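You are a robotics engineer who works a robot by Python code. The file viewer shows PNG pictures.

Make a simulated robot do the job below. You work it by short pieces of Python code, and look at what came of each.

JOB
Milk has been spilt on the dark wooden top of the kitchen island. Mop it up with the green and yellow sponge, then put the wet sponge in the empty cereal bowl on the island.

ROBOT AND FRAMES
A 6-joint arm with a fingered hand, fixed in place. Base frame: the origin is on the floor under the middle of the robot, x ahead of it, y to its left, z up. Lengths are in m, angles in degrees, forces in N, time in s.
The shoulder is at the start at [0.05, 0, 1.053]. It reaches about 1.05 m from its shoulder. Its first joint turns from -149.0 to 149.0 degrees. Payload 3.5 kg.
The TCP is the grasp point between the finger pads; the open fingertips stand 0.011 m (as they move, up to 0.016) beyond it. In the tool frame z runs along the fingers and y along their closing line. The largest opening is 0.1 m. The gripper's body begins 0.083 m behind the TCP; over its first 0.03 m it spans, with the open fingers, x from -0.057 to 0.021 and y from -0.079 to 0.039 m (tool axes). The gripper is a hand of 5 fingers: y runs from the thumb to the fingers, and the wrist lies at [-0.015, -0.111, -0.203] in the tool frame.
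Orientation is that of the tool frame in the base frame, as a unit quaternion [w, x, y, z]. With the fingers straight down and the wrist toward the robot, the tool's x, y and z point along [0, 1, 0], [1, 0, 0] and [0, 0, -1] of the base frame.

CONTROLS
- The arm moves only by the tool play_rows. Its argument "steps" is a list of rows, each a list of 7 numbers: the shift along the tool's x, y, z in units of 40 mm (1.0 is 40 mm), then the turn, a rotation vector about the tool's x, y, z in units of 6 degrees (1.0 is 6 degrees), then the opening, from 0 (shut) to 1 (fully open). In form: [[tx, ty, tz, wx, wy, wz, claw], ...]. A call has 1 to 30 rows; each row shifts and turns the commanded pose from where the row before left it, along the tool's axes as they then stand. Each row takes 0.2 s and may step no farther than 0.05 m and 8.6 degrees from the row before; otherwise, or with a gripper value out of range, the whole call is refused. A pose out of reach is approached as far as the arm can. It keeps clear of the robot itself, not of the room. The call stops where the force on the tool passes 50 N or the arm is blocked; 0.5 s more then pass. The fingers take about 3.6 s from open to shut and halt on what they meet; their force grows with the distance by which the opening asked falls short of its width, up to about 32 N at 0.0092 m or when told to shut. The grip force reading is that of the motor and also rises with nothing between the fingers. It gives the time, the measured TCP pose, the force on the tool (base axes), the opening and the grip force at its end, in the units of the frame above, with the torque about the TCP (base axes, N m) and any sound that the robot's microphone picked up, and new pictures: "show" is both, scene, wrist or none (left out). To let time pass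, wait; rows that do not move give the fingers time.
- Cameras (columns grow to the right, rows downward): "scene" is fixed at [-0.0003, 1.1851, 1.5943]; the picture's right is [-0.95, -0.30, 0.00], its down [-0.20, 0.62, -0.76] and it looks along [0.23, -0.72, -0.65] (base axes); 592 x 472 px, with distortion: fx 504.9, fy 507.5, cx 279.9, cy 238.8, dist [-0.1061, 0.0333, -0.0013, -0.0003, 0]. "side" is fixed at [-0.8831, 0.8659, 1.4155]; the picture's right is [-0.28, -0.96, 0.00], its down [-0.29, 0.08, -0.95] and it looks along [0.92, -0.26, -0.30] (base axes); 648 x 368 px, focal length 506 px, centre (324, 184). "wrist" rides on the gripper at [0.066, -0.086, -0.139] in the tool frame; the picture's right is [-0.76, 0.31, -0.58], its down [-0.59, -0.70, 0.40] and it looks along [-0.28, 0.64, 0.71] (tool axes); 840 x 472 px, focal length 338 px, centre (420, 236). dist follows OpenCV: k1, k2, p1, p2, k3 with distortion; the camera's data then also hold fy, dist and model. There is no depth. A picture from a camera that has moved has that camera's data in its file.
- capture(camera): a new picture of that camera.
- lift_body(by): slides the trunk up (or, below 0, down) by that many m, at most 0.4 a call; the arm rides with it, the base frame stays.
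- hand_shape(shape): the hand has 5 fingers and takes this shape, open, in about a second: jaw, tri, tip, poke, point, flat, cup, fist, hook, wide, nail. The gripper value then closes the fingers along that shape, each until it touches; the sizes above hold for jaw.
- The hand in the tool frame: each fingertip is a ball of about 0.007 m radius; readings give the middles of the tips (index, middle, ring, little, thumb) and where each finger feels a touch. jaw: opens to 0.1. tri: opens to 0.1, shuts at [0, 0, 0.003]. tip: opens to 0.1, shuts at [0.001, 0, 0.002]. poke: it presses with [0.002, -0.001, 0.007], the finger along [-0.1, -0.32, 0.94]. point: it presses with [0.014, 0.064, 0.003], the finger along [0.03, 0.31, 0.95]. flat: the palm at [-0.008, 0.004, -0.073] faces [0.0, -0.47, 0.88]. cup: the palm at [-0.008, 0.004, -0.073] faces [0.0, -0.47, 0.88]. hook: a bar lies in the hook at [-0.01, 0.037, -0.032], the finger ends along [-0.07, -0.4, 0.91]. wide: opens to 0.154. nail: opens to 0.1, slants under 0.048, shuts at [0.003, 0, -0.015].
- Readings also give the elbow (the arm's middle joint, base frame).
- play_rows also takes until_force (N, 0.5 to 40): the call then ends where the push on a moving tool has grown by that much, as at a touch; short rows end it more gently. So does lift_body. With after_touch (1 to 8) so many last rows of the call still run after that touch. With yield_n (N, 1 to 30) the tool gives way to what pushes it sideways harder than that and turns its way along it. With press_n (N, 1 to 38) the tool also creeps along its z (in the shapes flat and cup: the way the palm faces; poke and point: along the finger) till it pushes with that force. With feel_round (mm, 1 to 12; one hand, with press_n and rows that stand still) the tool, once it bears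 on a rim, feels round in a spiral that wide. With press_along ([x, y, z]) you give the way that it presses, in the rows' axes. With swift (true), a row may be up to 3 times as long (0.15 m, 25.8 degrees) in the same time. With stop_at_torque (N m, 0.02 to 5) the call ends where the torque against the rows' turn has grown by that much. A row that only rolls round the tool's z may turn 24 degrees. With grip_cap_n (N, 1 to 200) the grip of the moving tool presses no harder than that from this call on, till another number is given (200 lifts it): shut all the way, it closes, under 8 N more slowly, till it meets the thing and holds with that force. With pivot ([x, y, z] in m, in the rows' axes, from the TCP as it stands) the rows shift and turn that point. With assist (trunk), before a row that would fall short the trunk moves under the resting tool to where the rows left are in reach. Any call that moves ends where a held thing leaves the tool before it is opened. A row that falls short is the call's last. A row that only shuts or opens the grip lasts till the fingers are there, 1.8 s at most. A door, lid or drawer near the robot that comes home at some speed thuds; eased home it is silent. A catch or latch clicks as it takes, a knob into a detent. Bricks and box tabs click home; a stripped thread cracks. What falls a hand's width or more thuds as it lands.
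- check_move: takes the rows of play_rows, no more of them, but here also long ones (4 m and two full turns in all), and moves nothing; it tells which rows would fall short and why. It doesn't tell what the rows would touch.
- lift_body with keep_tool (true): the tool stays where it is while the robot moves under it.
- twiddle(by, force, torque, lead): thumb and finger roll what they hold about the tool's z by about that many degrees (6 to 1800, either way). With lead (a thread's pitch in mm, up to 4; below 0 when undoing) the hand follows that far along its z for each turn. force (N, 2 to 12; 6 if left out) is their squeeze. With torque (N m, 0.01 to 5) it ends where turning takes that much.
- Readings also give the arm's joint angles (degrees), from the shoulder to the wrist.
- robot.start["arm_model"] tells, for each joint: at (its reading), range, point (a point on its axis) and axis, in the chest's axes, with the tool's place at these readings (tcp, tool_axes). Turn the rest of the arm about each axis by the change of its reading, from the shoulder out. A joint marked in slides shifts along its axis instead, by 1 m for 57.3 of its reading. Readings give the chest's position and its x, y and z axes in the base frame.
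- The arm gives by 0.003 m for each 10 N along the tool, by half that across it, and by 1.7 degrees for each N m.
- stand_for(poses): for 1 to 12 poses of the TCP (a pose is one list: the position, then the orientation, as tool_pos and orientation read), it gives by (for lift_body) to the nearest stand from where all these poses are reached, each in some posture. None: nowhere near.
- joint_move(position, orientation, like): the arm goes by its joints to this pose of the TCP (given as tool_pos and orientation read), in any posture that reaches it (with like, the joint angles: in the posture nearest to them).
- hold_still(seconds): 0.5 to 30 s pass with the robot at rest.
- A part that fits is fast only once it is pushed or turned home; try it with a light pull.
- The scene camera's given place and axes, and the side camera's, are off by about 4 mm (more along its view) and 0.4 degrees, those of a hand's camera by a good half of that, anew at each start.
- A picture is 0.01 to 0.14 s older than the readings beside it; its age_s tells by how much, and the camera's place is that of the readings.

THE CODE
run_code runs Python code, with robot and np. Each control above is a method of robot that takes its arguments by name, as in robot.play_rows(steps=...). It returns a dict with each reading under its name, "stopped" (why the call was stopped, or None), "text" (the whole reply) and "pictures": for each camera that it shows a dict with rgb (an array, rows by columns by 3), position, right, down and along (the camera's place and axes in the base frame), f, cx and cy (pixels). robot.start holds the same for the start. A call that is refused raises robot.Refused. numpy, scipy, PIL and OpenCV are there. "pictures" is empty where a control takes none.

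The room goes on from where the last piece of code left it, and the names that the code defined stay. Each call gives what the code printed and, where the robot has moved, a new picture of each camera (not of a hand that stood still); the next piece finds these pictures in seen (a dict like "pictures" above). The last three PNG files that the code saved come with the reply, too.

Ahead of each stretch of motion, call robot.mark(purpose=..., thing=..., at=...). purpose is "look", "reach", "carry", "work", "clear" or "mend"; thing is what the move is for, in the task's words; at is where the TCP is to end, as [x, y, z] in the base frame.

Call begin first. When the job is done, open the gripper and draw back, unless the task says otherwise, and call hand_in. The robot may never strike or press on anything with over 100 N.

Request:
begin()

```text
The code runs in /workdir/runs/start0.
time_s: 0.0
tool_pos: [0.5941, 0.1604, 1.0835]
orientation: [0.002, 0.706, 0.708, 0.001]
contact_force: [0.6, 0.3, -0.4]
ft_torque: [0.01, 0.02, 0.03]
finger_gap: 0.0998
grip_force: 0.0
shape: jaw
fingertips: [[0.0062, 0.0551, -0.0005], [-0.011, 0.0573, 0.0037], [-0.0274, 0.0568, 0.0001], [-0.0429, 0.0528, -0.021], [0.0, -0.0582, 0.0026]]
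joint angles: [-18.3, 117.2, 0.0, 1.9, -11.0, -81.8, 16.4]
elbow: [0.3987, 0.118, 1.2426]
trunk travel left (down, up): [-0.548, 0.162]
chest position: [-0.0023, 0.0016, 1.0513]
chest axes: [[1.0, 0.0, 0.0009], [0.0, 1.0, -0.001], [-0.0009, 0.001, 1.0]]
at 0 s; pictures: scene, wrist, side
```

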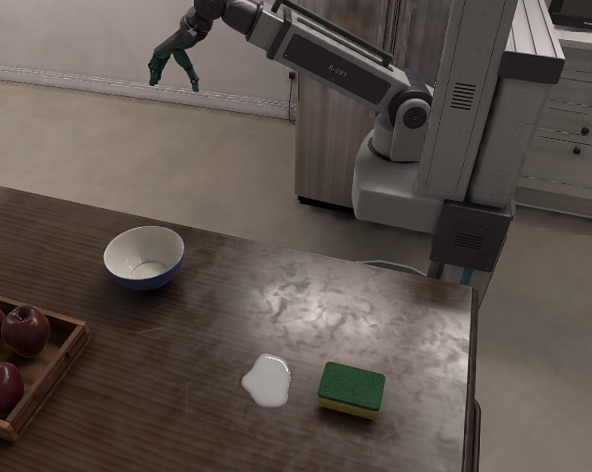

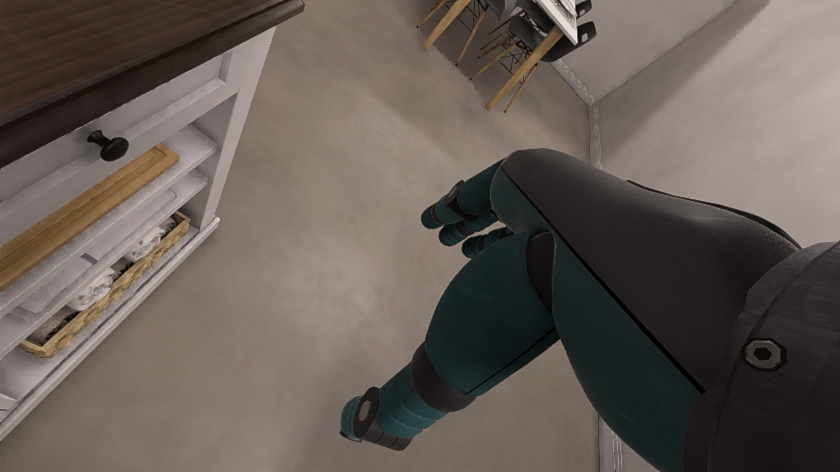

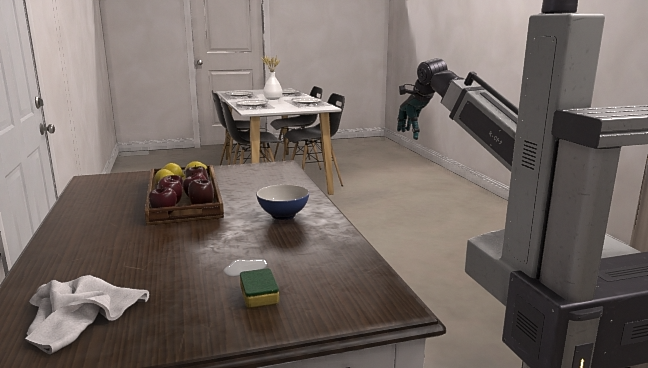

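```python
from PIL import Image
import cv2
S=robot.start
print(S.keys())
for k,v in S.items():
    if k not in('pictures',): print(k,v)
for c,p in S['pictures'].items():
    print(c,{k:(v if k!='rgb' else v.shape) for k,v in p.items()})
def crop(p,box,sc,name):
    im=Image.fromarray(p['rgb']).crop(box)
    im=im.resize((im.width*sc,im.height*sc),Image.BICUBIC); im.save(name)
P=S['pictures']
crop(P['scene'],(220,330,410,440),6,'a.png')
crop(P['side'],(200,240,310,320),10,'b.png')
crop(P['scene'],(85,210,205,310),8,'c.png')
```

```text
dict_keys(['stopped', 'text', 'time_s', 'tool_pos', 'orientation', 'contact_force', 'ft_torque', 'finger_gap', 'grip_force', 'shape', 'fingertips', 'joint angles', 'elbow', 'trunk travel left (down, up)', 'chest position', 'chest axes', 'pictures', 'arm_model'])
stopped None
text time_s: 0.0
tool_pos: [0.5941, 0.1604, 1.0835]
orientation: [0.002, 0.706, 0.708, 0.001]
contact_force: [0.6, 0.3, -0.4]
ft_torque: [0.01, 0.02, 0.03]
finger_gap: 0.0998
grip_force: 0.0
shape: jaw
fingertips: [[0.0062, 0.0551, -0.0005], [-0.011, 0.0573, 0.0037], [-0.0274, 0.0568, 0.0001], [-0.0429, 0.0528, -0.021], [0.0, -0.0582, 0.0026]]
joint angles: [-18.3, 117.2, 0.0, 1.9, -11.0, -81.8, 16.4]
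elbow: [0.3987, 0.118, 1.2426]
trunk travel left (down, up): [-0.548, 0.162]
chest position: [-0.0023, 0.0016, 1.0513]
chest axes: [[1.0, 0.0, 0.0009], [0.0, 1.0, -0.001], [-0.0009, 0.001, 1.0]]
time_s 0.0
tool_pos [0.5941, 0.1604, 1.0835]
orientation [0.002, 0.706, 0.708, 0.001]
contact_force [0.6, 0.3, -0.4]
ft_torque [0.01, 0.02, 0.03]
finger_gap 0.0998
grip_force 0.0
shape jaw
fingertips [[0.0062, 0.0551, -0.0005], [-0.011, 0.0573, 0.0037], [-0.0274, 0.0568, 0.0001], [-0.0429, 0.0528, -0.021], [0.0, -0.0582, 0.0026]]
joint angles [-18.3, 117.2, 0.0, 1.9, -11.0, -81.8, 16.4]
elbow [0.3987, 0.118, 1.2426]
trunk travel left (down, up) [-0.548, 0.162]
chest position [-0.0023, 0.0016, 1.0513]
chest axes [[1.0, 0.0, 0.0009], [0.0, 1.0, -0.001], [-0.0009, 0.001, 1.0]]
arm_model {'at': [-18.33, 117.25, 0.0, 1.95, -11.02, -81.82, 16.4], 'range': [[-147.0, 147.0], [38.0, 138.0], [0.0, 0.0], [0.0, 19.0], [-164.0, 164.0], [-115.0, 115.0], [-172.0, 172.0]], 'point': [[0.0508, -0.0009, -0.1297], [0.0509, -0.0011, 0.0003], [0.3549, 0.0994, 0.1649], [0.4004, 0.1145, 0.1896], [0.4004, 0.1145, 0.1896], [0.4849, 0.1424, 0.2353], [0.5239, 0.1424, 0.1834]], 'axis': [[-0.0009, 0.001, -1.0], [0.3144, -0.9493, -0.0012], [0.0, 0.0, 0.0], [0.8443, 0.2791, 0.4574], [0.8443, 0.2791, 0.4574], [0.2257, -0.9595, 0.1688], [0.6012, 0.0008, -0.7991]], 'slides': [False, False, False, True, False, False, False], 'tcp': [0.5959, 0.1576, 0.0323], 'tool_axes': [[0.0, 1.0, 0.001], [1.0, 0.0, -0.0008], [-0.0008, 0.001, -1.0]]}
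scene {'position': array([-3.0000e-04,  1.1851e+00,  1.5943e+00]), 'right': array([-0.9525, -0.3045,  0.    ]), 'down': array([-0.1979,  0.6191, -0.76  ]), 'along': array([ 0.2314, -0.7239, -0.6499]), 'f': 504.9, 'cx': 279.9, 'cy': 238.8, 'fy': 507.5, 'dist': array([-0.1061,  0.0333, -0.0013, -0.0003,  0.    ]), 'model': 'radial', 'age_s': 0.039, 'rgb': (472, 592, 3)}
wrist {'position': array([0.5074, 0.2267, 1.2224]), 'right': array([ 0.3069, -0.7557,  0.5785]), 'down': array([-0.7018, -0.5903, -0.3988]), 'along': array([ 0.6429, -0.2835, -0.7115]), 'f': 337.7, 'cx': 420.0, 'cy': 236.0, 'age_s': 0.039, 'rgb': (472, 840, 3)}
side {'position': array([-0.8831,  0.8659,  1.4155]), 'right': array([-0.2757, -0.9613,  0.    ]), 'down': array([-0.2854,  0.0818, -0.9549]), 'along': array([ 0.9179, -0.2632, -0.2969]), 'f': 505.5, 'cx': 324.0, 'cy': 184.0, 'age_s': 0.037, 'rgb': (368, 648, 3)}
at 0 s; pictures: a.png, b.png, c.png
```

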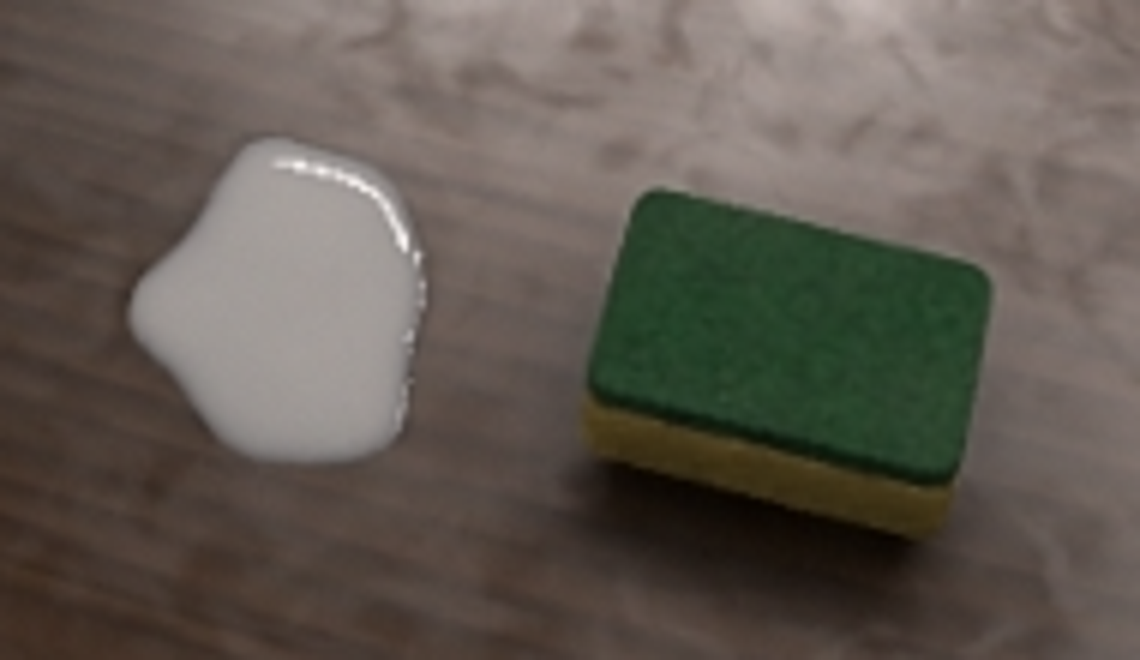

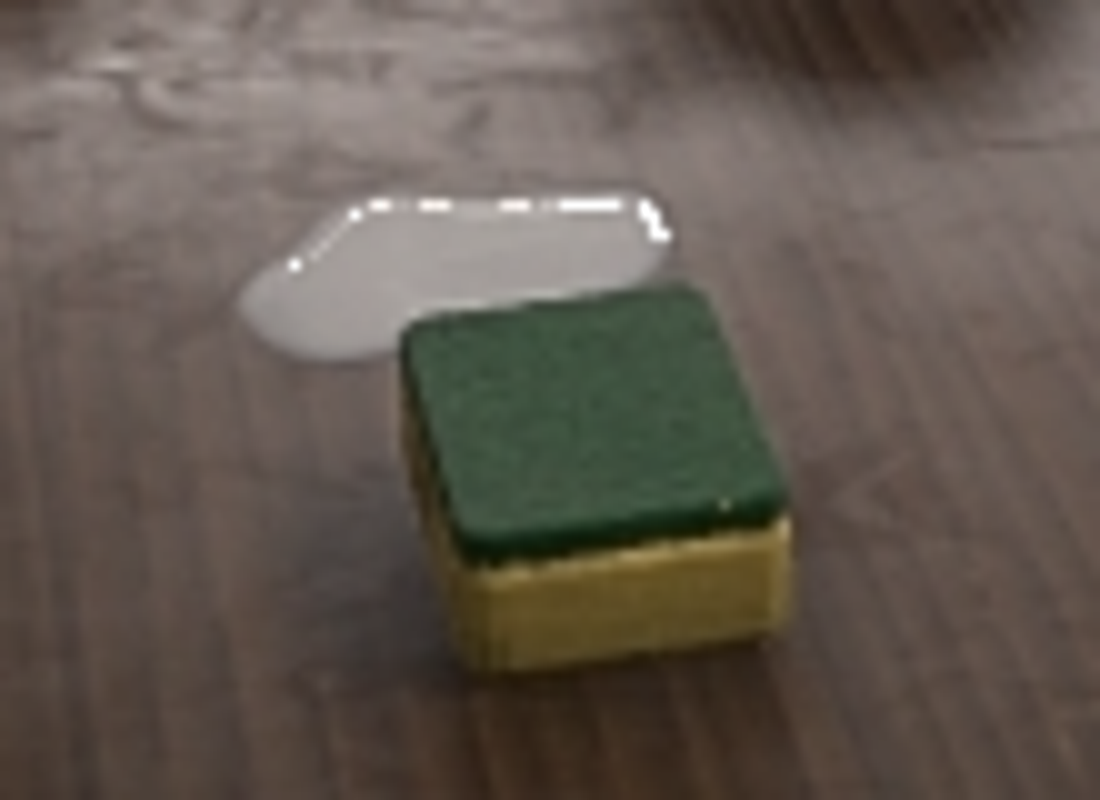

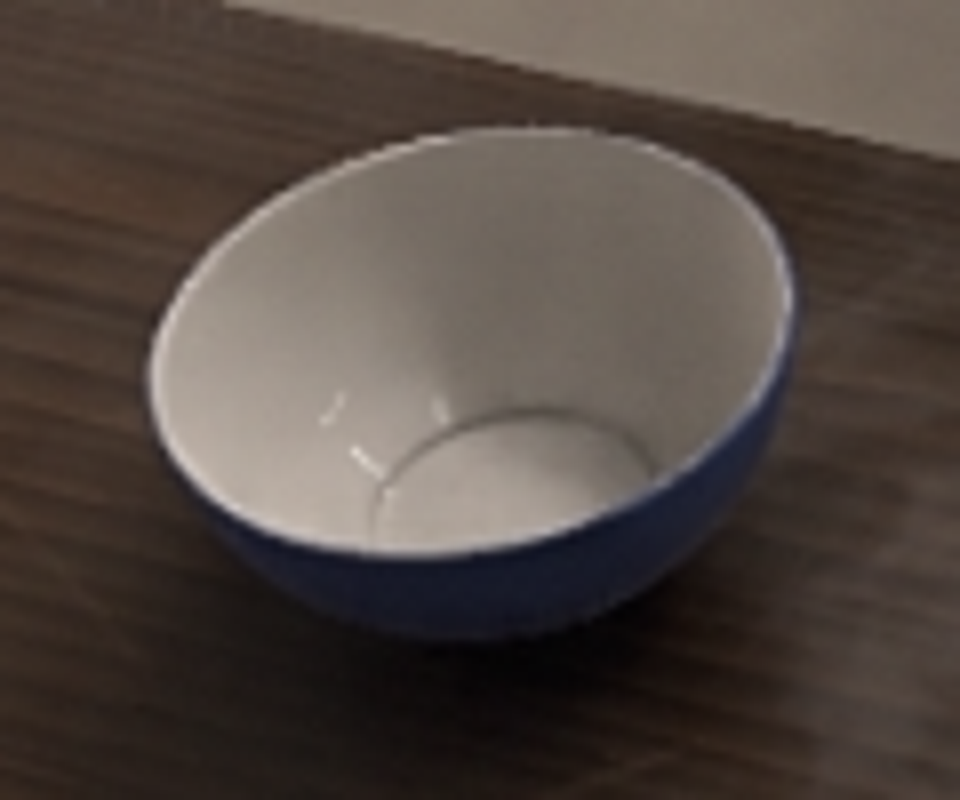

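```python
def ray(p,u,v):
    fy=p.get('fy',p['f'])
    if 'dist' in p and p['dist'] is not None:
        K=np.array([[p['f'],0,p['cx']],[0,fy,p['cy']],[0,0,1]])
        x,y=cv2.undistortPoints(np.array([[[u,v]]],float),K,np.array(p['dist'],float))[0,0]
    else: x,y=(u-p['cx'])/p['f'],(v-p['cy'])/fy
    d=p['along']+x*p['right']+y*p['down']
    return np.array(p['position']),d/np.linalg.norm(d)
def proj(p,X):
    X=np.atleast_2d(X)-p['position']
    c=np.stack([X@p['right'],X@p['down'],X@p['along']],1)
    K=np.array([[p['f'],0,p['cx']],[0,p.get('fy',p['f']),p['cy']],[0,0,1]])
    d=np.array(p['dist'],float) if 'dist' in p else np.zeros(5)
    return cv2.projectPoints(c,np.zeros(3),np.zeros(3),K,d)[0][:,0]
def tri(*rs):
    A=np.zeros((3,3));b=np.zeros(3)
    for o,d in rs:
        M=np.eye(3)-np.outer(d,d);A+=M;b+=M@o
    X=np.linalg.solve(A,b)
    return X,[np.linalg.norm(np.cross(X-o,d)) for o,d in rs]
def onz(p,u,v,z):
    o,d=ray(p,u,v);return o+d*(z-o[2])/d[2]
np.set_printoptions(precision=4,suppress=True)
sc=lambda u,v:(220+u/6-0.5,330+v/6-0.5)
sd=lambda u,v:(200+u/10-0.5,240+v/10-0.5)
pairs=[((640,183),(700,281)),((998,265),(795,495)),((957,474),(462,542)),((583,385),(398,322)),((935,545),(470,678))]
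for a,b in pairs:
    print(tri(ray(P['scene'],*sc(*a)),ray(P['side'],*sd(*b))))
crop(P['side'],(240,170,330,240),10,'a.png')
crop(P['side'],(380,280,480,368),10,'b.png')
crop(P['scene'],(420,250,520,340),10,'c.png')
```

```text
(array([0.0753, 0.7088, 0.9329]), [np.float64(0.002149230613196402), np.float64(0.002149230613196541)])
(array([-0.0196,  0.7069,  0.933 ]), [np.float64(0.0025057973731255115), np.float64(0.002505797373125535)])
(array([-0.0199,  0.7708,  0.9331]), [np.float64(0.0029587076032779472), np.float64(0.0029587076032781046)])
(array([0.0741, 0.7722, 0.9327]), [np.float64(0.0020541425924474055), np.float64(0.002054142592447413)])
(array([-0.0187,  0.7714,  0.9023]), [np.float64(0.0017569177772408934), np.float64(0.0017569177772410374)])
at 0 s; pictures: a.png, b.png, c.png
```

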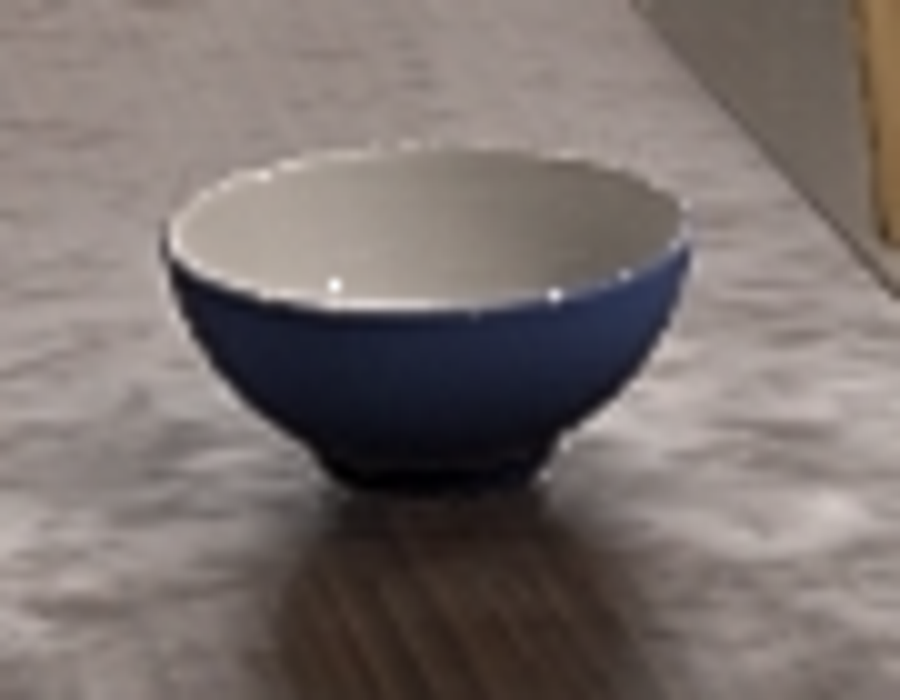

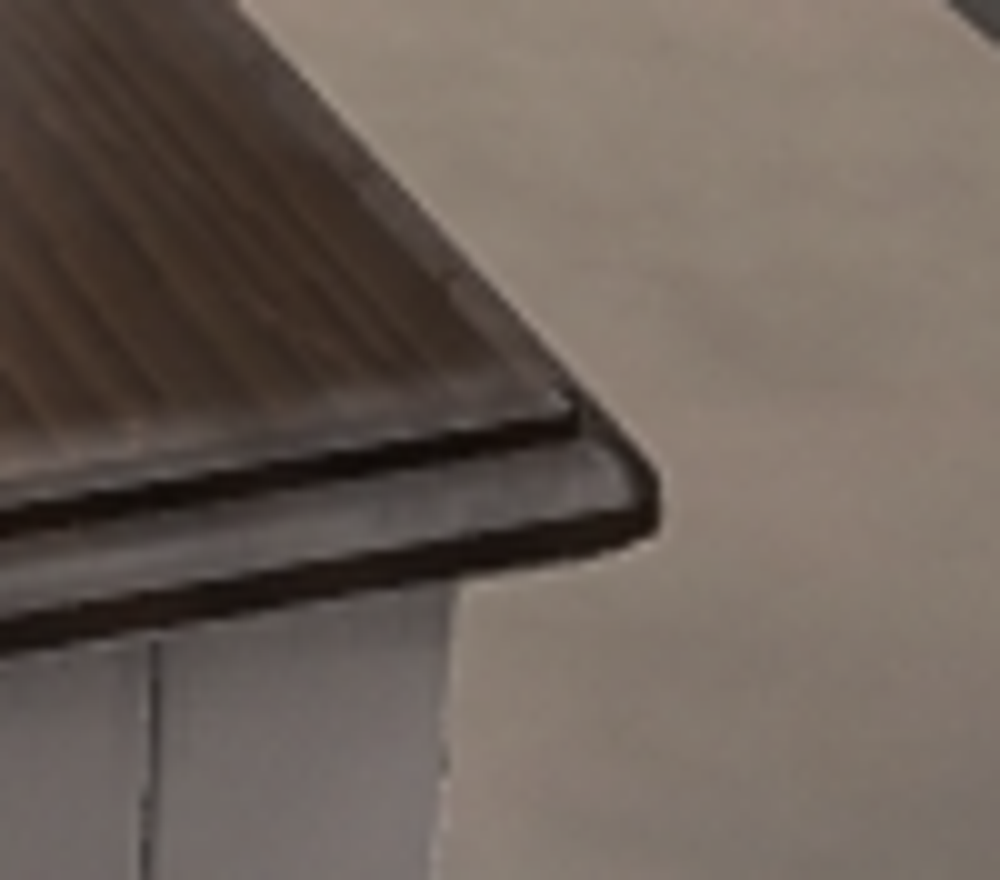

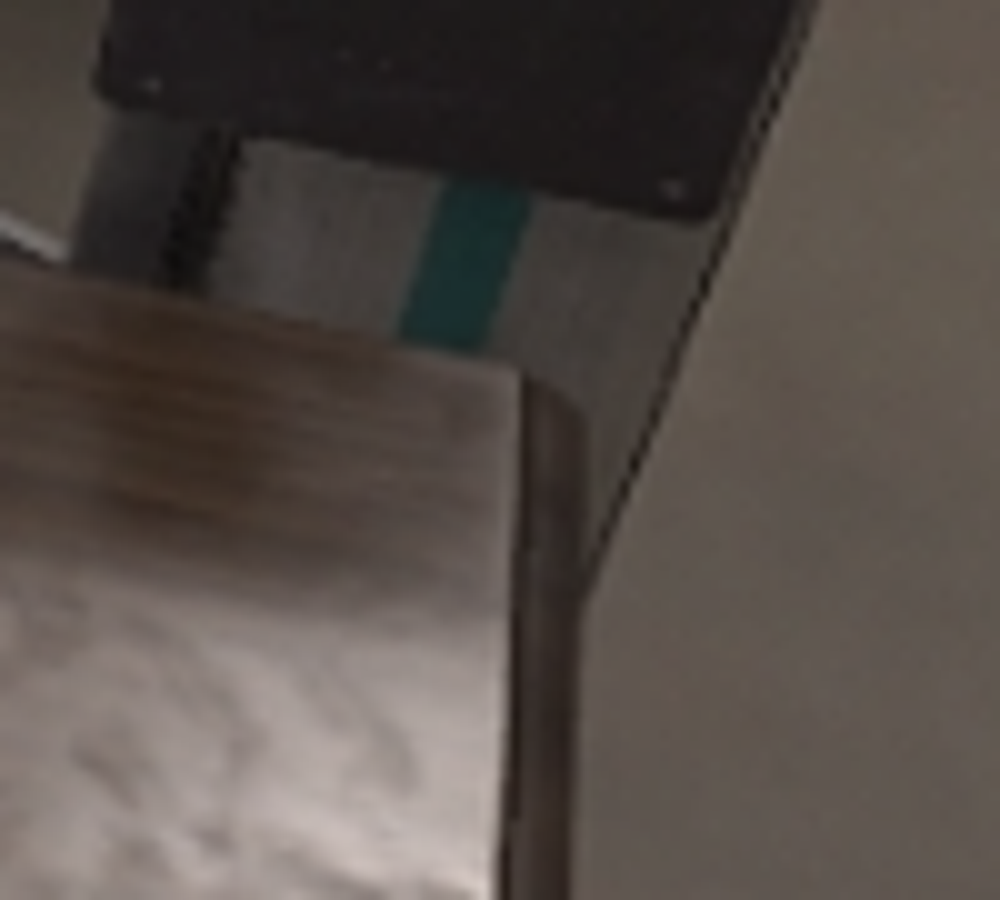

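```python
from scipy.optimize import least_squares
from scipy.spatial.transform import Rotation as Rot, Slerp
print('corner',tri(ray(P['scene'],420+52.2-.5,250+37.0-.5),ray(P['side'],380+57.5-.5,280+40.5-.5)))
ZT=0.901
pud=[(270,137),(340,150),(390,180),(425,270),(418,350),(405,430),(360,460),(280,463),(225,445),(175,375),(128,315),(150,270),(195,225),(235,160)]
PU=np.array([onz(P['scene'],*sc(*a),ZT) for a in pud]);print(PU,PU.min(0),PU.max(0))
print([onz(P['side'],*sd(*a),ZT) for a in [(237,305),(330,360),(370,198),(640,195),(672,240)]])
rs=[(85+u/8-.5,210+v/8-.5) for u,v in [(148,380),(190,275),(280,195),(400,143),(540,127),(680,155),(770,225),(797,300),(770,390),(680,480),(560,535),(400,558),(260,530),(180,465)]]
rd=[(240+u/10-.5,170+v/10-.5) for u,v in [(165,240),(220,190),(320,157),(440,147),(560,157),(660,190),(690,225),(630,272),(520,302),(400,312),(270,300),(195,275)]]
def res(q):
    r=[]
    for cam,l in(('scene',rs),('side',rd)):
        for a in l:
            X=onz(P[cam],*a,q[2]);r.append(np.hypot(*(X[:2]-q[:2]))-q[3])
    return r
f=least_squares(res,[0.45,0.55,0.97,0.08]);print(f.x,np.array(f.fun))
print('bottom in', [onz(P['scene'],85+u/8-.5,210+v/8-.5,0.912) for u,v in [(372,520),(420,445),(530,410),(650,460)]])
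def quat(R):
    x,y,z,w=Rot.from_matrix(R).as_quat();return [w,x,y,z]
def Rq(q): return Rot.from_quat([q[1],q[2],q[3],q[0]]).as_matrix()
R0=np.array([[0,1,0],[1,0,0],[0,0,-1.]]).T
def Ryaw(a): return Rot.from_euler('z',a,degrees=True).as_matrix()@R0
print(Ryaw(90))
for p,a in [([0.03,0.74,0.92],90),([0.17,0.74,0.92],90),([0.25,0.8,0.92],90),([0.45,0.55,0.95],50),([0.03,0.74,1.05],90)]:
    print(robot.stand_for(poses=[p+quat(Ryaw(a))]))
```

```text
corner (array([-0.1501,  0.4351,  0.8972]), [np.float64(0.00309547986693203), np.float64(0.003095479866932223)])
[[0.1822 0.6994 0.901 ]
 [0.1621 0.6976 0.901 ]
 [0.1458 0.703  0.901 ]
 [0.128  0.7283 0.901 ]
 [0.1225 0.7528 0.901 ]
 [0.1187 0.7767 0.901 ]
 [0.1271 0.7886 0.901 ]
 [0.1463 0.7957 0.901 ]
 [0.1615 0.7951 0.901 ]
 [0.1809 0.7796 0.901 ]
 [0.1992 0.7661 0.901 ]
 [0.1986 0.751  0.901 ]
 [0.1921 0.7336 0.901 ]
 [0.1889 0.7098 0.901 ]] [0.1187 0.6976 0.901 ] [0.1992 0.7957 0.901 ]
[array([0.1522, 0.8014, 0.901 ]), array([0.1203, 0.7844, 0.901 ]), array([0.1984, 0.7668, 0.901 ]), array([0.1827, 0.7063, 0.901 ]), array([0.1575, 0.7032, 0.901 ])]
[0.4529 0.6025 0.9702 0.0742] [-0.0002  0.0012  0.0028  0.0039  0.0032  0.0026  0.0018  0.0018  0.001
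 -0.0001 -0.0015 -0.0023 -0.0021 -0.0024  0.0023 -0.0017  0.0006 -0.0007
 -0.0035 -0.0049 -0.0029 -0.0042 -0.0016  0.0013  0.0027  0.003 ]
bottom in [array([0.4852, 0.6141, 0.912 ]), array([0.4873, 0.5871, 0.912 ]), array([0.4673, 0.5674, 0.912 ]), array([0.4302, 0.5741, 0.912 ])]
[[-1.  0.  0.]
 [ 0.  1.  0.]
 [ 0.  0. -1.]]
{'stopped': None, 'text': 'by: 0.0', 'by': 0.0, 'pictures': {}}
{'stopped': None, 'text': 'by: 0.0', 'by': 0.0, 'pictures': {}}
{'stopped': None, 'text': 'by: 0.0', 'by': 0.0, 'pictures': {}}
{'stopped': None, 'text': 'by: 0.0', 'by': 0.0, 'pictures': {}}
{'stopped': None, 'text': 'by: 0.1', 'by': 0.1, 'pictures': {}}
at 0 s; pictures: scene, wrist, side
```

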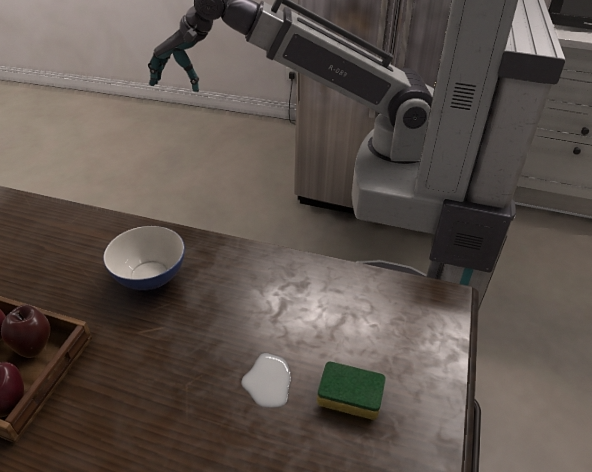

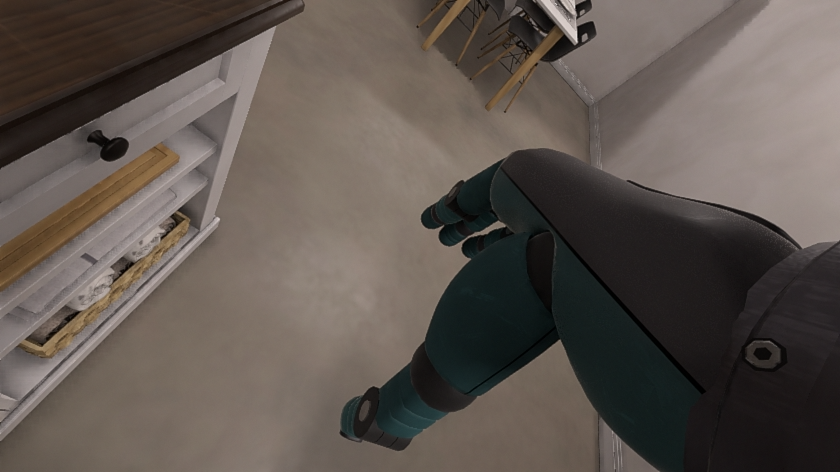

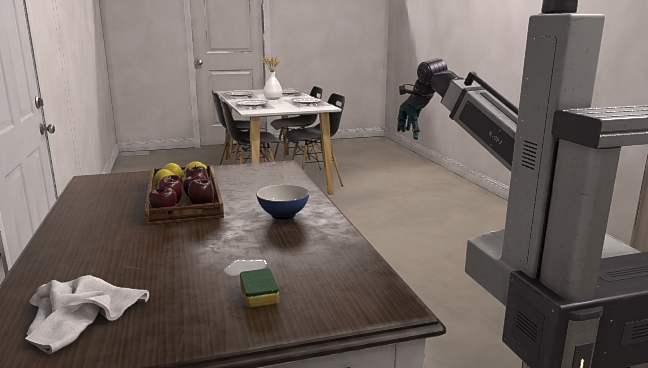

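```python
last=S
def cur(): return np.array(last['tool_pos']),Rq(last['orientation'])
def rows_for(poses,p=None,R=None):
    if p is None: p,R=cur()
    out=[]
    for (p2,R2,g) in poses:
        t=R.T@(np.array(p2)-p)/0.04
        w=np.degrees(Rot.from_matrix(R.T@R2).as_rotvec())/6
        out.append([*map(float,t),*map(float,w),float(g)]);p,R=np.array(p2),R2
    return out
def show(r):
    global last
    last=r;print(r['text'])
def ease(n):
    t=np.linspace(0,1,n+1)[1:]
    v=np.minimum(1,np.minimum((np.arange(n)+.7)/3,(n-np.arange(n)-.3)/3))
    return np.cumsum(v)/v.sum()
def arc(p1,R1,g0,g1,n,zf=None,p0=None,Ra=None):
    if p0 is None: p0,Ra=cur()
    c=np.array([0.05,0]);a0=np.arctan2(*(p0[:2]-c)[::-1]);a1=np.arctan2(*(np.array(p1[:2])-c)[::-1])
    r0=np.linalg.norm(p0[:2]-c);r1=np.linalg.norm(np.array(p1[:2])-c)
    sl=Slerp([0,1],Rot.from_matrix([Ra,R1]));L=[]
    for s in ease(n):
        s=min(s,1);a=a0+(a1-a0)*s;r=r0+(r1-r0)*s;sz=zf(s) if zf else s
        L.append((np.array([c[0]+r*np.cos(a),c[1]+r*np.sin(a),p0[2]+(p1[2]-p0[2])*sz]),sl(s).as_matrix(),g0+(g1-g0)*s))
    return L
L=arc([0.022,0.7405,0.985],Ryaw(91),1,1,26,zf=lambda s:s**3)
rows=rows_for(L)
print(max(np.linalg.norm(r[:3])*.04 for r in rows),max(np.linalg.norm(r[3:6])*6 for r in rows))
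for l in L: print(l[0])
print(robot.check_move(steps=rows)['text'])
L2=L+[(np.array([0.022,0.7405,0.924]),Ryaw(91),1),(np.array([0.25,0.80,0.924]),Ryaw(91),1),(np.array([0.45,0.60,1.03]),Ryaw(60),1),(np.array([0.45,0.60,0.95]),Ryaw(60),1)]
print(robot.check_move(steps=rows_for(L2))['text'])
```

```text
0.04287379512532898 3.881974405897438
[0.5936 0.1681 1.0835]
[0.5919 0.1868 1.0835]
[0.5879 0.2165 1.0835]
[0.5816 0.2497 1.0833]
[0.5731 0.2829 1.0831]
[0.5627 0.3159 1.0827]
[0.5501 0.3486 1.0821]
[0.5355 0.3808 1.0812]
[0.5188 0.4125 1.08  ]
[0.5    0.4435 1.0784]
[0.4792 0.4738 1.0765]
[0.4565 0.503  1.0741]
[0.4318 0.5312 1.0712]
[0.4051 0.5582 1.0678]
[0.3767 0.5838 1.0637]
[0.3465 0.608  1.0591]
[0.3145 0.6306 1.0537]
[0.281  0.6515 1.0477]
[0.2459 0.6707 1.0409]
[0.2094 0.6879 1.0332]
[0.1716 0.7031 1.0247]
[0.1325 0.7162 1.0153]
[0.0924 0.7272 1.0049]
[0.0554 0.7351 0.9948]
[0.0318 0.7391 0.9879]
[0.022  0.7405 0.985 ]
every row is in reach
fingertips at the last pose, as now bent (base frame): [[0.017, 0.796, 0.99], [0.034, 0.798, 0.986], [0.051, 0.798, 0.99], [0.066, 0.794, 1.01], [0.025, 0.683, 0.987]]
every row is in reach
fingertips at the last pose, as now bent (base frame): [[0.474, 0.649, 0.952], [0.49, 0.642, 0.948], [0.504, 0.634, 0.952], [0.515, 0.623, 0.973], [0.422, 0.549, 0.95]]
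at 0 s; pictures: scene, wrist, side
```

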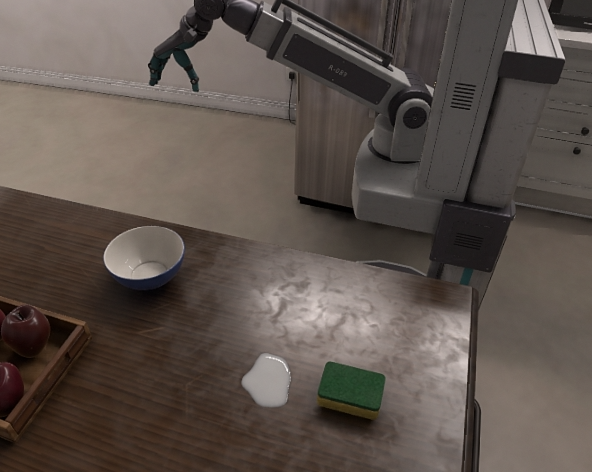

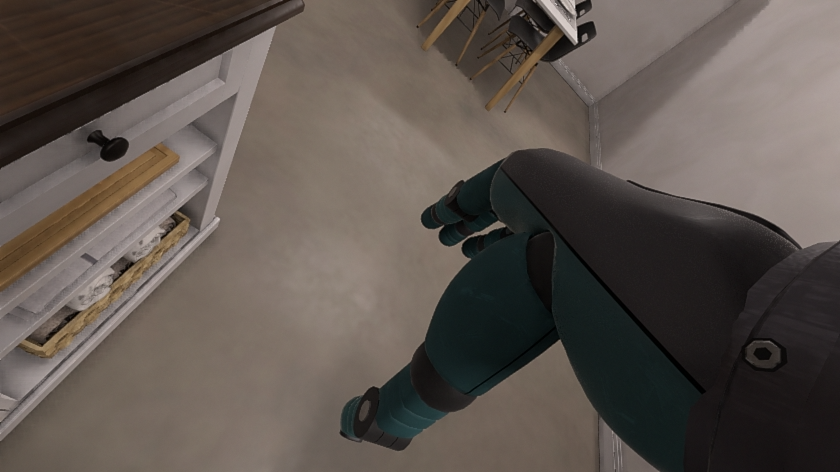

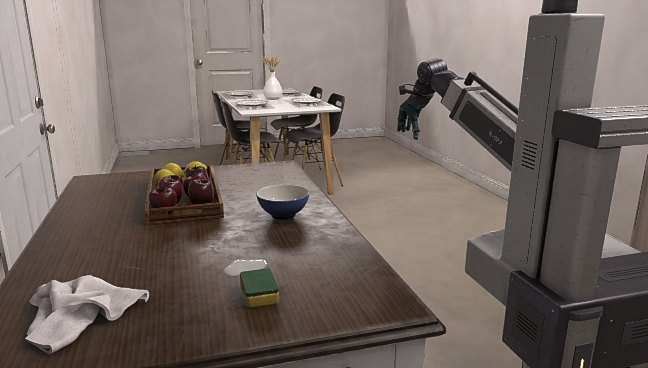

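```python
robot.mark(purpose="reach",thing="green and yellow sponge",at=[0.022,0.7405,0.924])
show(robot.play_rows(steps=rows,show="both"))
W1=last['pictures']['wrist']
SP=np.array([[0.0753,0.7088,0.933],[-0.0196,0.7069,0.933],[-0.0199,0.7708,0.933],[0.0741,0.7722,0.933]])
def overlay(p,polys,name,box=None,sc=2):
    im=cv2.resize(p['rgb'],None,fx=sc,fy=sc,interpolation=cv2.INTER_CUBIC)
    for Q in polys:
        uv=((proj(p,Q)+.5)*sc).astype(np.int32);cv2.polylines(im,[uv],True,(255,0,0),1)
    if box: im=im[box[1]*sc:box[3]*sc,box[0]*sc:box[2]*sc]
    Image.fromarray(im).save(name)
overlay(W1,[SP,SP-[0,0,.032],PU],'a.png')
```

```text
time_s: 6.2
tool_pos: [0.0243, 0.7427, 0.9911]
orientation: [-0.003, -0.005, 1.0, -0.003]
contact_force: [0.1, 0.3, 1.1]
ft_torque: [0.02, 0.0, 0.01]
finger_gap: 0.0998
grip_force: 0.0
shape: jaw
fingertips: [[0.0062, 0.0551, -0.0005], [-0.011, 0.0573, 0.0037], [-0.0274, 0.0568, 0.0001], [-0.0429, 0.0528, -0.021], [0.0, -0.0582, 0.0026]]
joint angles: [-90.6, 102.9, 0.0, 9.5, 0.3, -66.0, 0.2]
elbow: [0.0452, 0.5306, 1.1744]
joints allow a turn about the tool's z of: [30.0, -60.0]
trunk travel left (down, up): [-0.548, 0.162]
chest position: [-0.0027, 0.0026, 1.0522]
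chest axes: [[1.0, 0.0, 0.0019], [0.0, 1.0, -0.0021], [-0.0019, 0.0021, 1.0]]
at 6 s; pictures: scene, wrist, side, a.png
```

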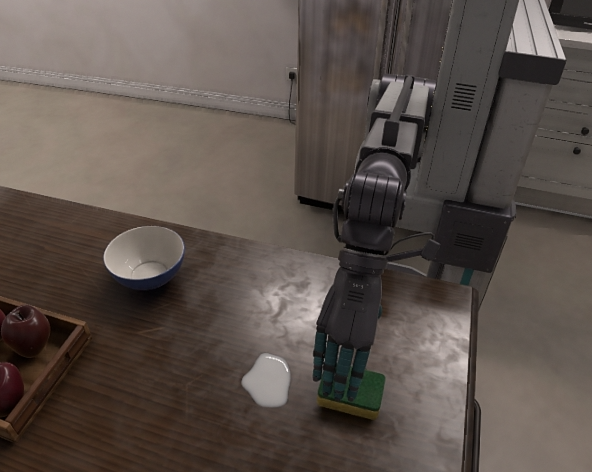

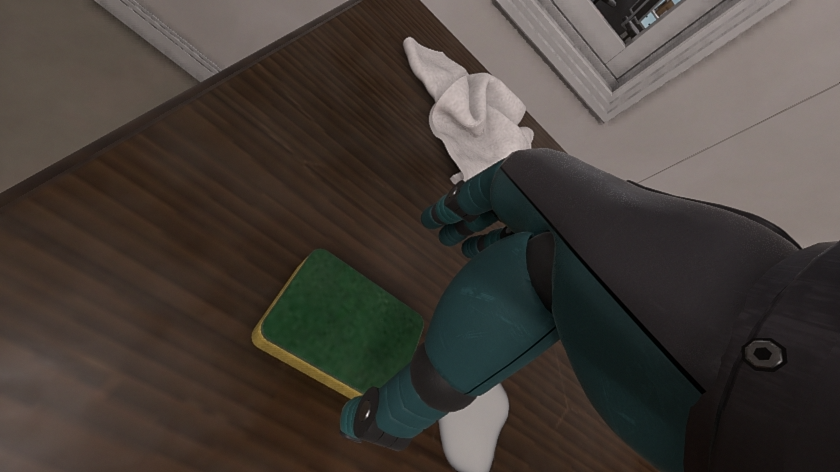

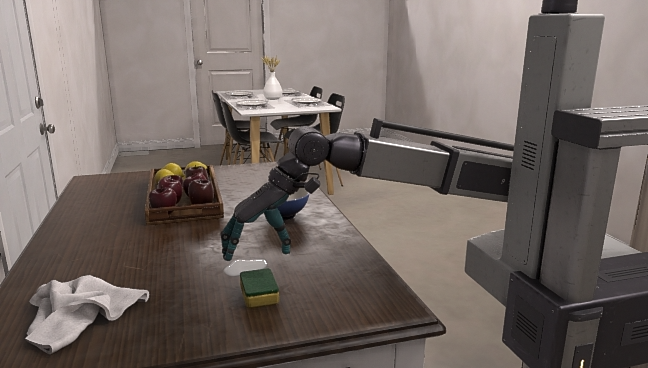

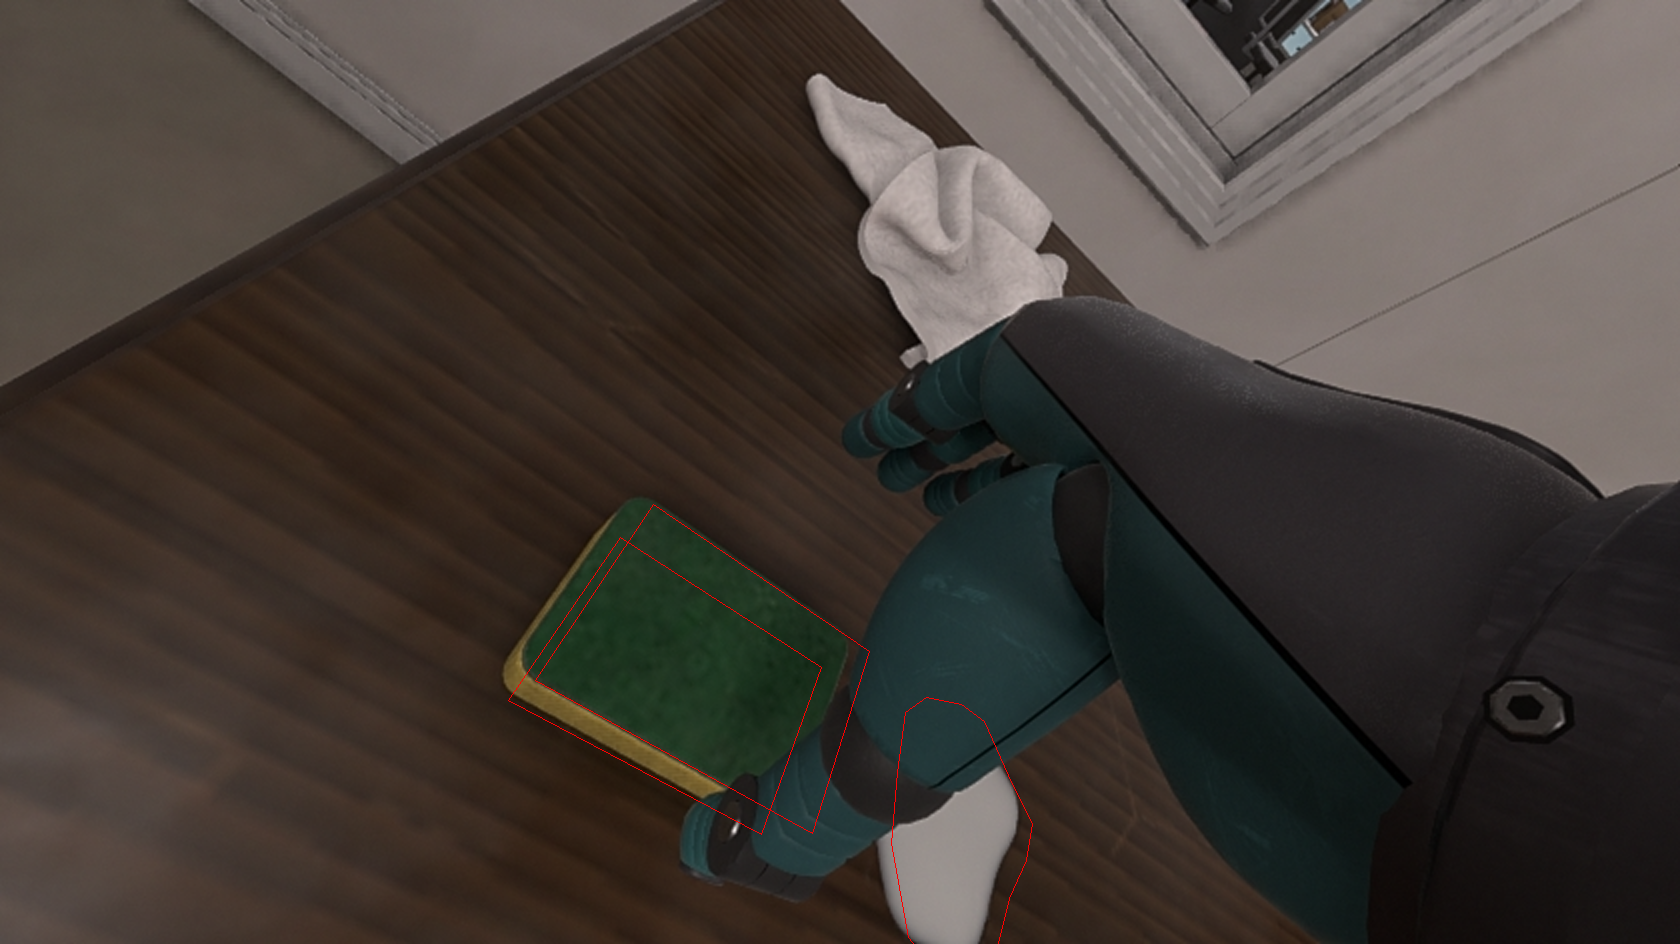

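```python
wp=lambda u,v:(u/2-.5,v/2-.5)
for a,b,w in [((998,265),(795,495),(515,667)),((957,474),(462,542),(634,488)),((583,385),(398,322),(853,638))]:
    print(tri(ray(P['scene'],*sc(*a)),ray(P['side'],*sd(*b)),ray(W1,*wp(*w))), tri(ray(P['scene'],*sc(*a)),ray(W1,*wp(*w)))[0],tri(ray(P['side'],*sd(*b)),ray(W1,*wp(*w)))[0],onz(W1,*wp(*w),0.933))
p,R=cur();T=p+np.array(last['fingertips'])@R.T
def dots(pic,Q,name,box,sc=8):
    im=cv2.resize(pic['rgb'],None,fx=sc,fy=sc,interpolation=cv2.INTER_CUBIC)
    for X in Q:
        uv=((proj(pic,X)[0]+.5)*sc).astype(int);r=0.007*pic['f']/((X-pic['position'])@pic['along'])*sc
        cv2.circle(im,tuple(map(int,uv)),int(r),(255,0,0),1)
    Image.fromarray(im[box[1]*sc:box[3]*sc,box[0]*sc:box[2]*sc]).save(name)
dots(seen['scene'],T,'a.png',(290,320,400,430))
dots(seen['side'],T,'b.png',(205,215,315,315))
dots(seen['wrist'],T,'c.png',(300,180,540,470),3)
```

```text
(array([-0.0227,  0.7074,  0.934 ]), [np.float64(0.004181423230985648), np.float64(0.002249122748624031), np.float64(0.0033954924804126528)]) [-0.0226  0.7064  0.9358] [-0.0256  0.7085  0.934 ] [-0.026   0.7074  0.933 ]
(array([-0.0238,  0.7713,  0.9345]), [np.float64(0.005219894278287443), np.float64(0.002543375429936161), np.float64(0.004286582521843794)]) [-0.0237  0.7697  0.9362] [-0.0275  0.7727  0.9344] [-0.028   0.7719  0.933 ]
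(array([0.0706, 0.773 , 0.9331]), [np.float64(0.004511823298765773), np.float64(0.0011983113957797463), np.float64(0.004273338875971314)]) [0.0705 0.7722 0.933 ] [0.0662 0.7736 0.9342] [0.0659 0.7728 0.933 ]
at 6 s; pictures: a.png, b.png, c.png
```

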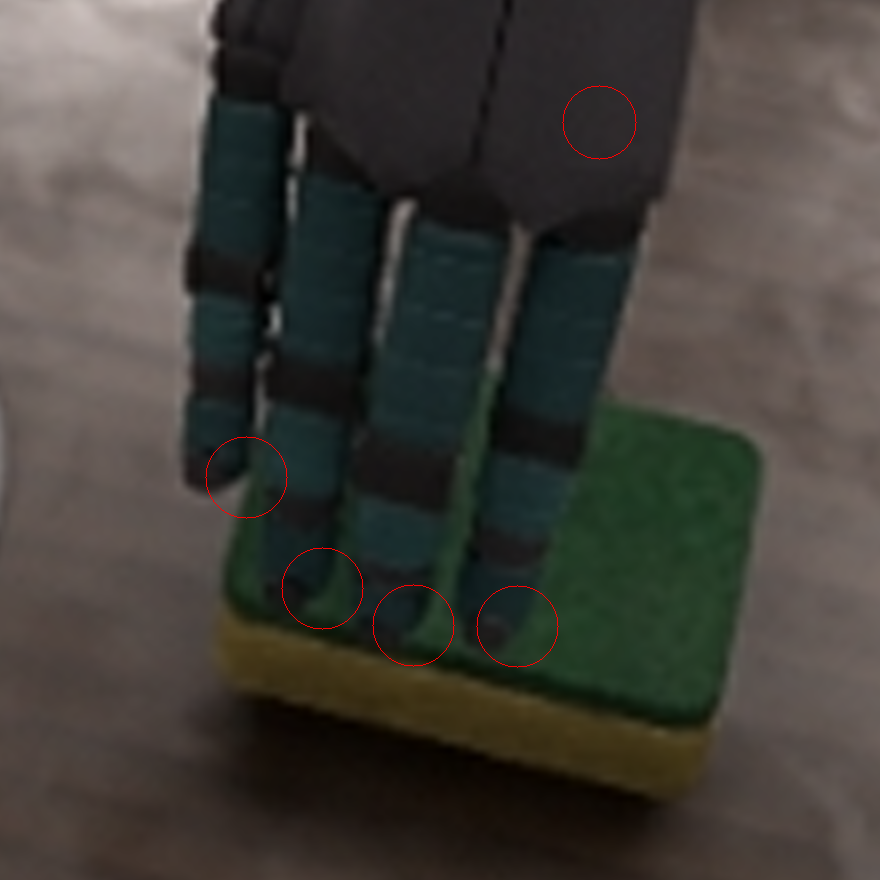

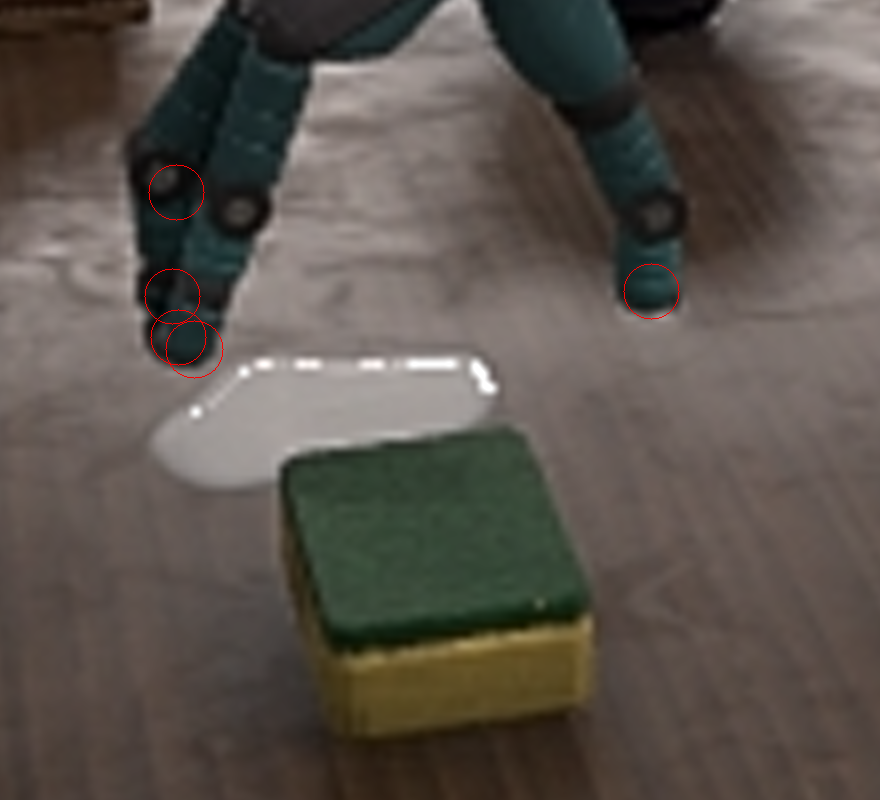

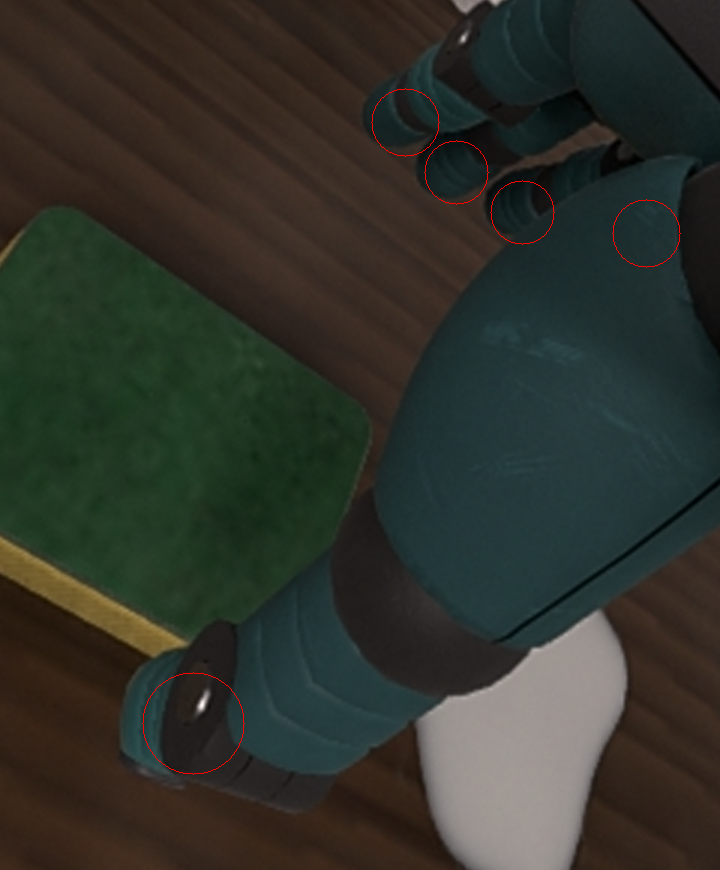

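```python
def line(p1,R1,g0,g1,n,p0=None,Ra=None,e=True):
    if p0 is None: p0,Ra=cur()
    sl=Slerp([0,1],Rot.from_matrix([Ra,R1]))
    ss=ease(n) if e else np.linspace(0,1,n+1)[1:]
    return [(np.array(p0)+(np.array(p1)-p0)*min(s,1),sl(min(s,1)).as_matrix(),g0+(g1-g0)*min(s,1)) for s in ss]
L=line([0.019,0.7405,0.9225],Ryaw(90.8),1,0.85,7)
rows=rows_for(L)+[[0,0,0,0,0,0,0.0],[0,0,0,0,0,0,0.0]]
show(robot.play_rows(steps=rows,grip_cap_n=10,show="both"))
crop(last['pictures']['scene'],(290,330,410,440),7,'a.png')
crop(robot.capture(camera='side')['pictures']['side'],(205,225,315,325),8,'b.png')
```

```text
time_s: 12.0
tool_pos: [0.0193, 0.739, 0.9216]
orientation: [0.002, -0.009, 1.0, 0.002]
contact_force: [0.8, 0.3, 2.3]
mean force: [0.5, -0.29, 1.55]
ft_torque: [0.01, 0.01, -0.01]
finger_gap: 0.0223
grip_force: 9.7
shape: jaw
fingertips: [[0.0062, 0.0125, 0.0029], [-0.0107, 0.0085, 0.0039], [-0.0286, 0.0095, 0.0004], [-0.0427, 0.0077, -0.0119], [0.0029, -0.0308, 0.0038]]
joint angles: [-91.1, 96.8, 0.0, 8.6, -0.1, -59.5, 0.1]
elbow: [0.041, 0.5281, 1.1143]
joints allow a turn about the tool's z of: [20.0, -70.0]
trunk travel left (down, up): [-0.548, 0.162]
chest position: [-0.0026, 0.0025, 1.0522]
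chest axes: [[1.0, 0.0, 0.0018], [0.0, 1.0, -0.002], [-0.0018, 0.002, 1.0]]
at 12 s; pictures: scene, wrist, side, a.png, b.png
```

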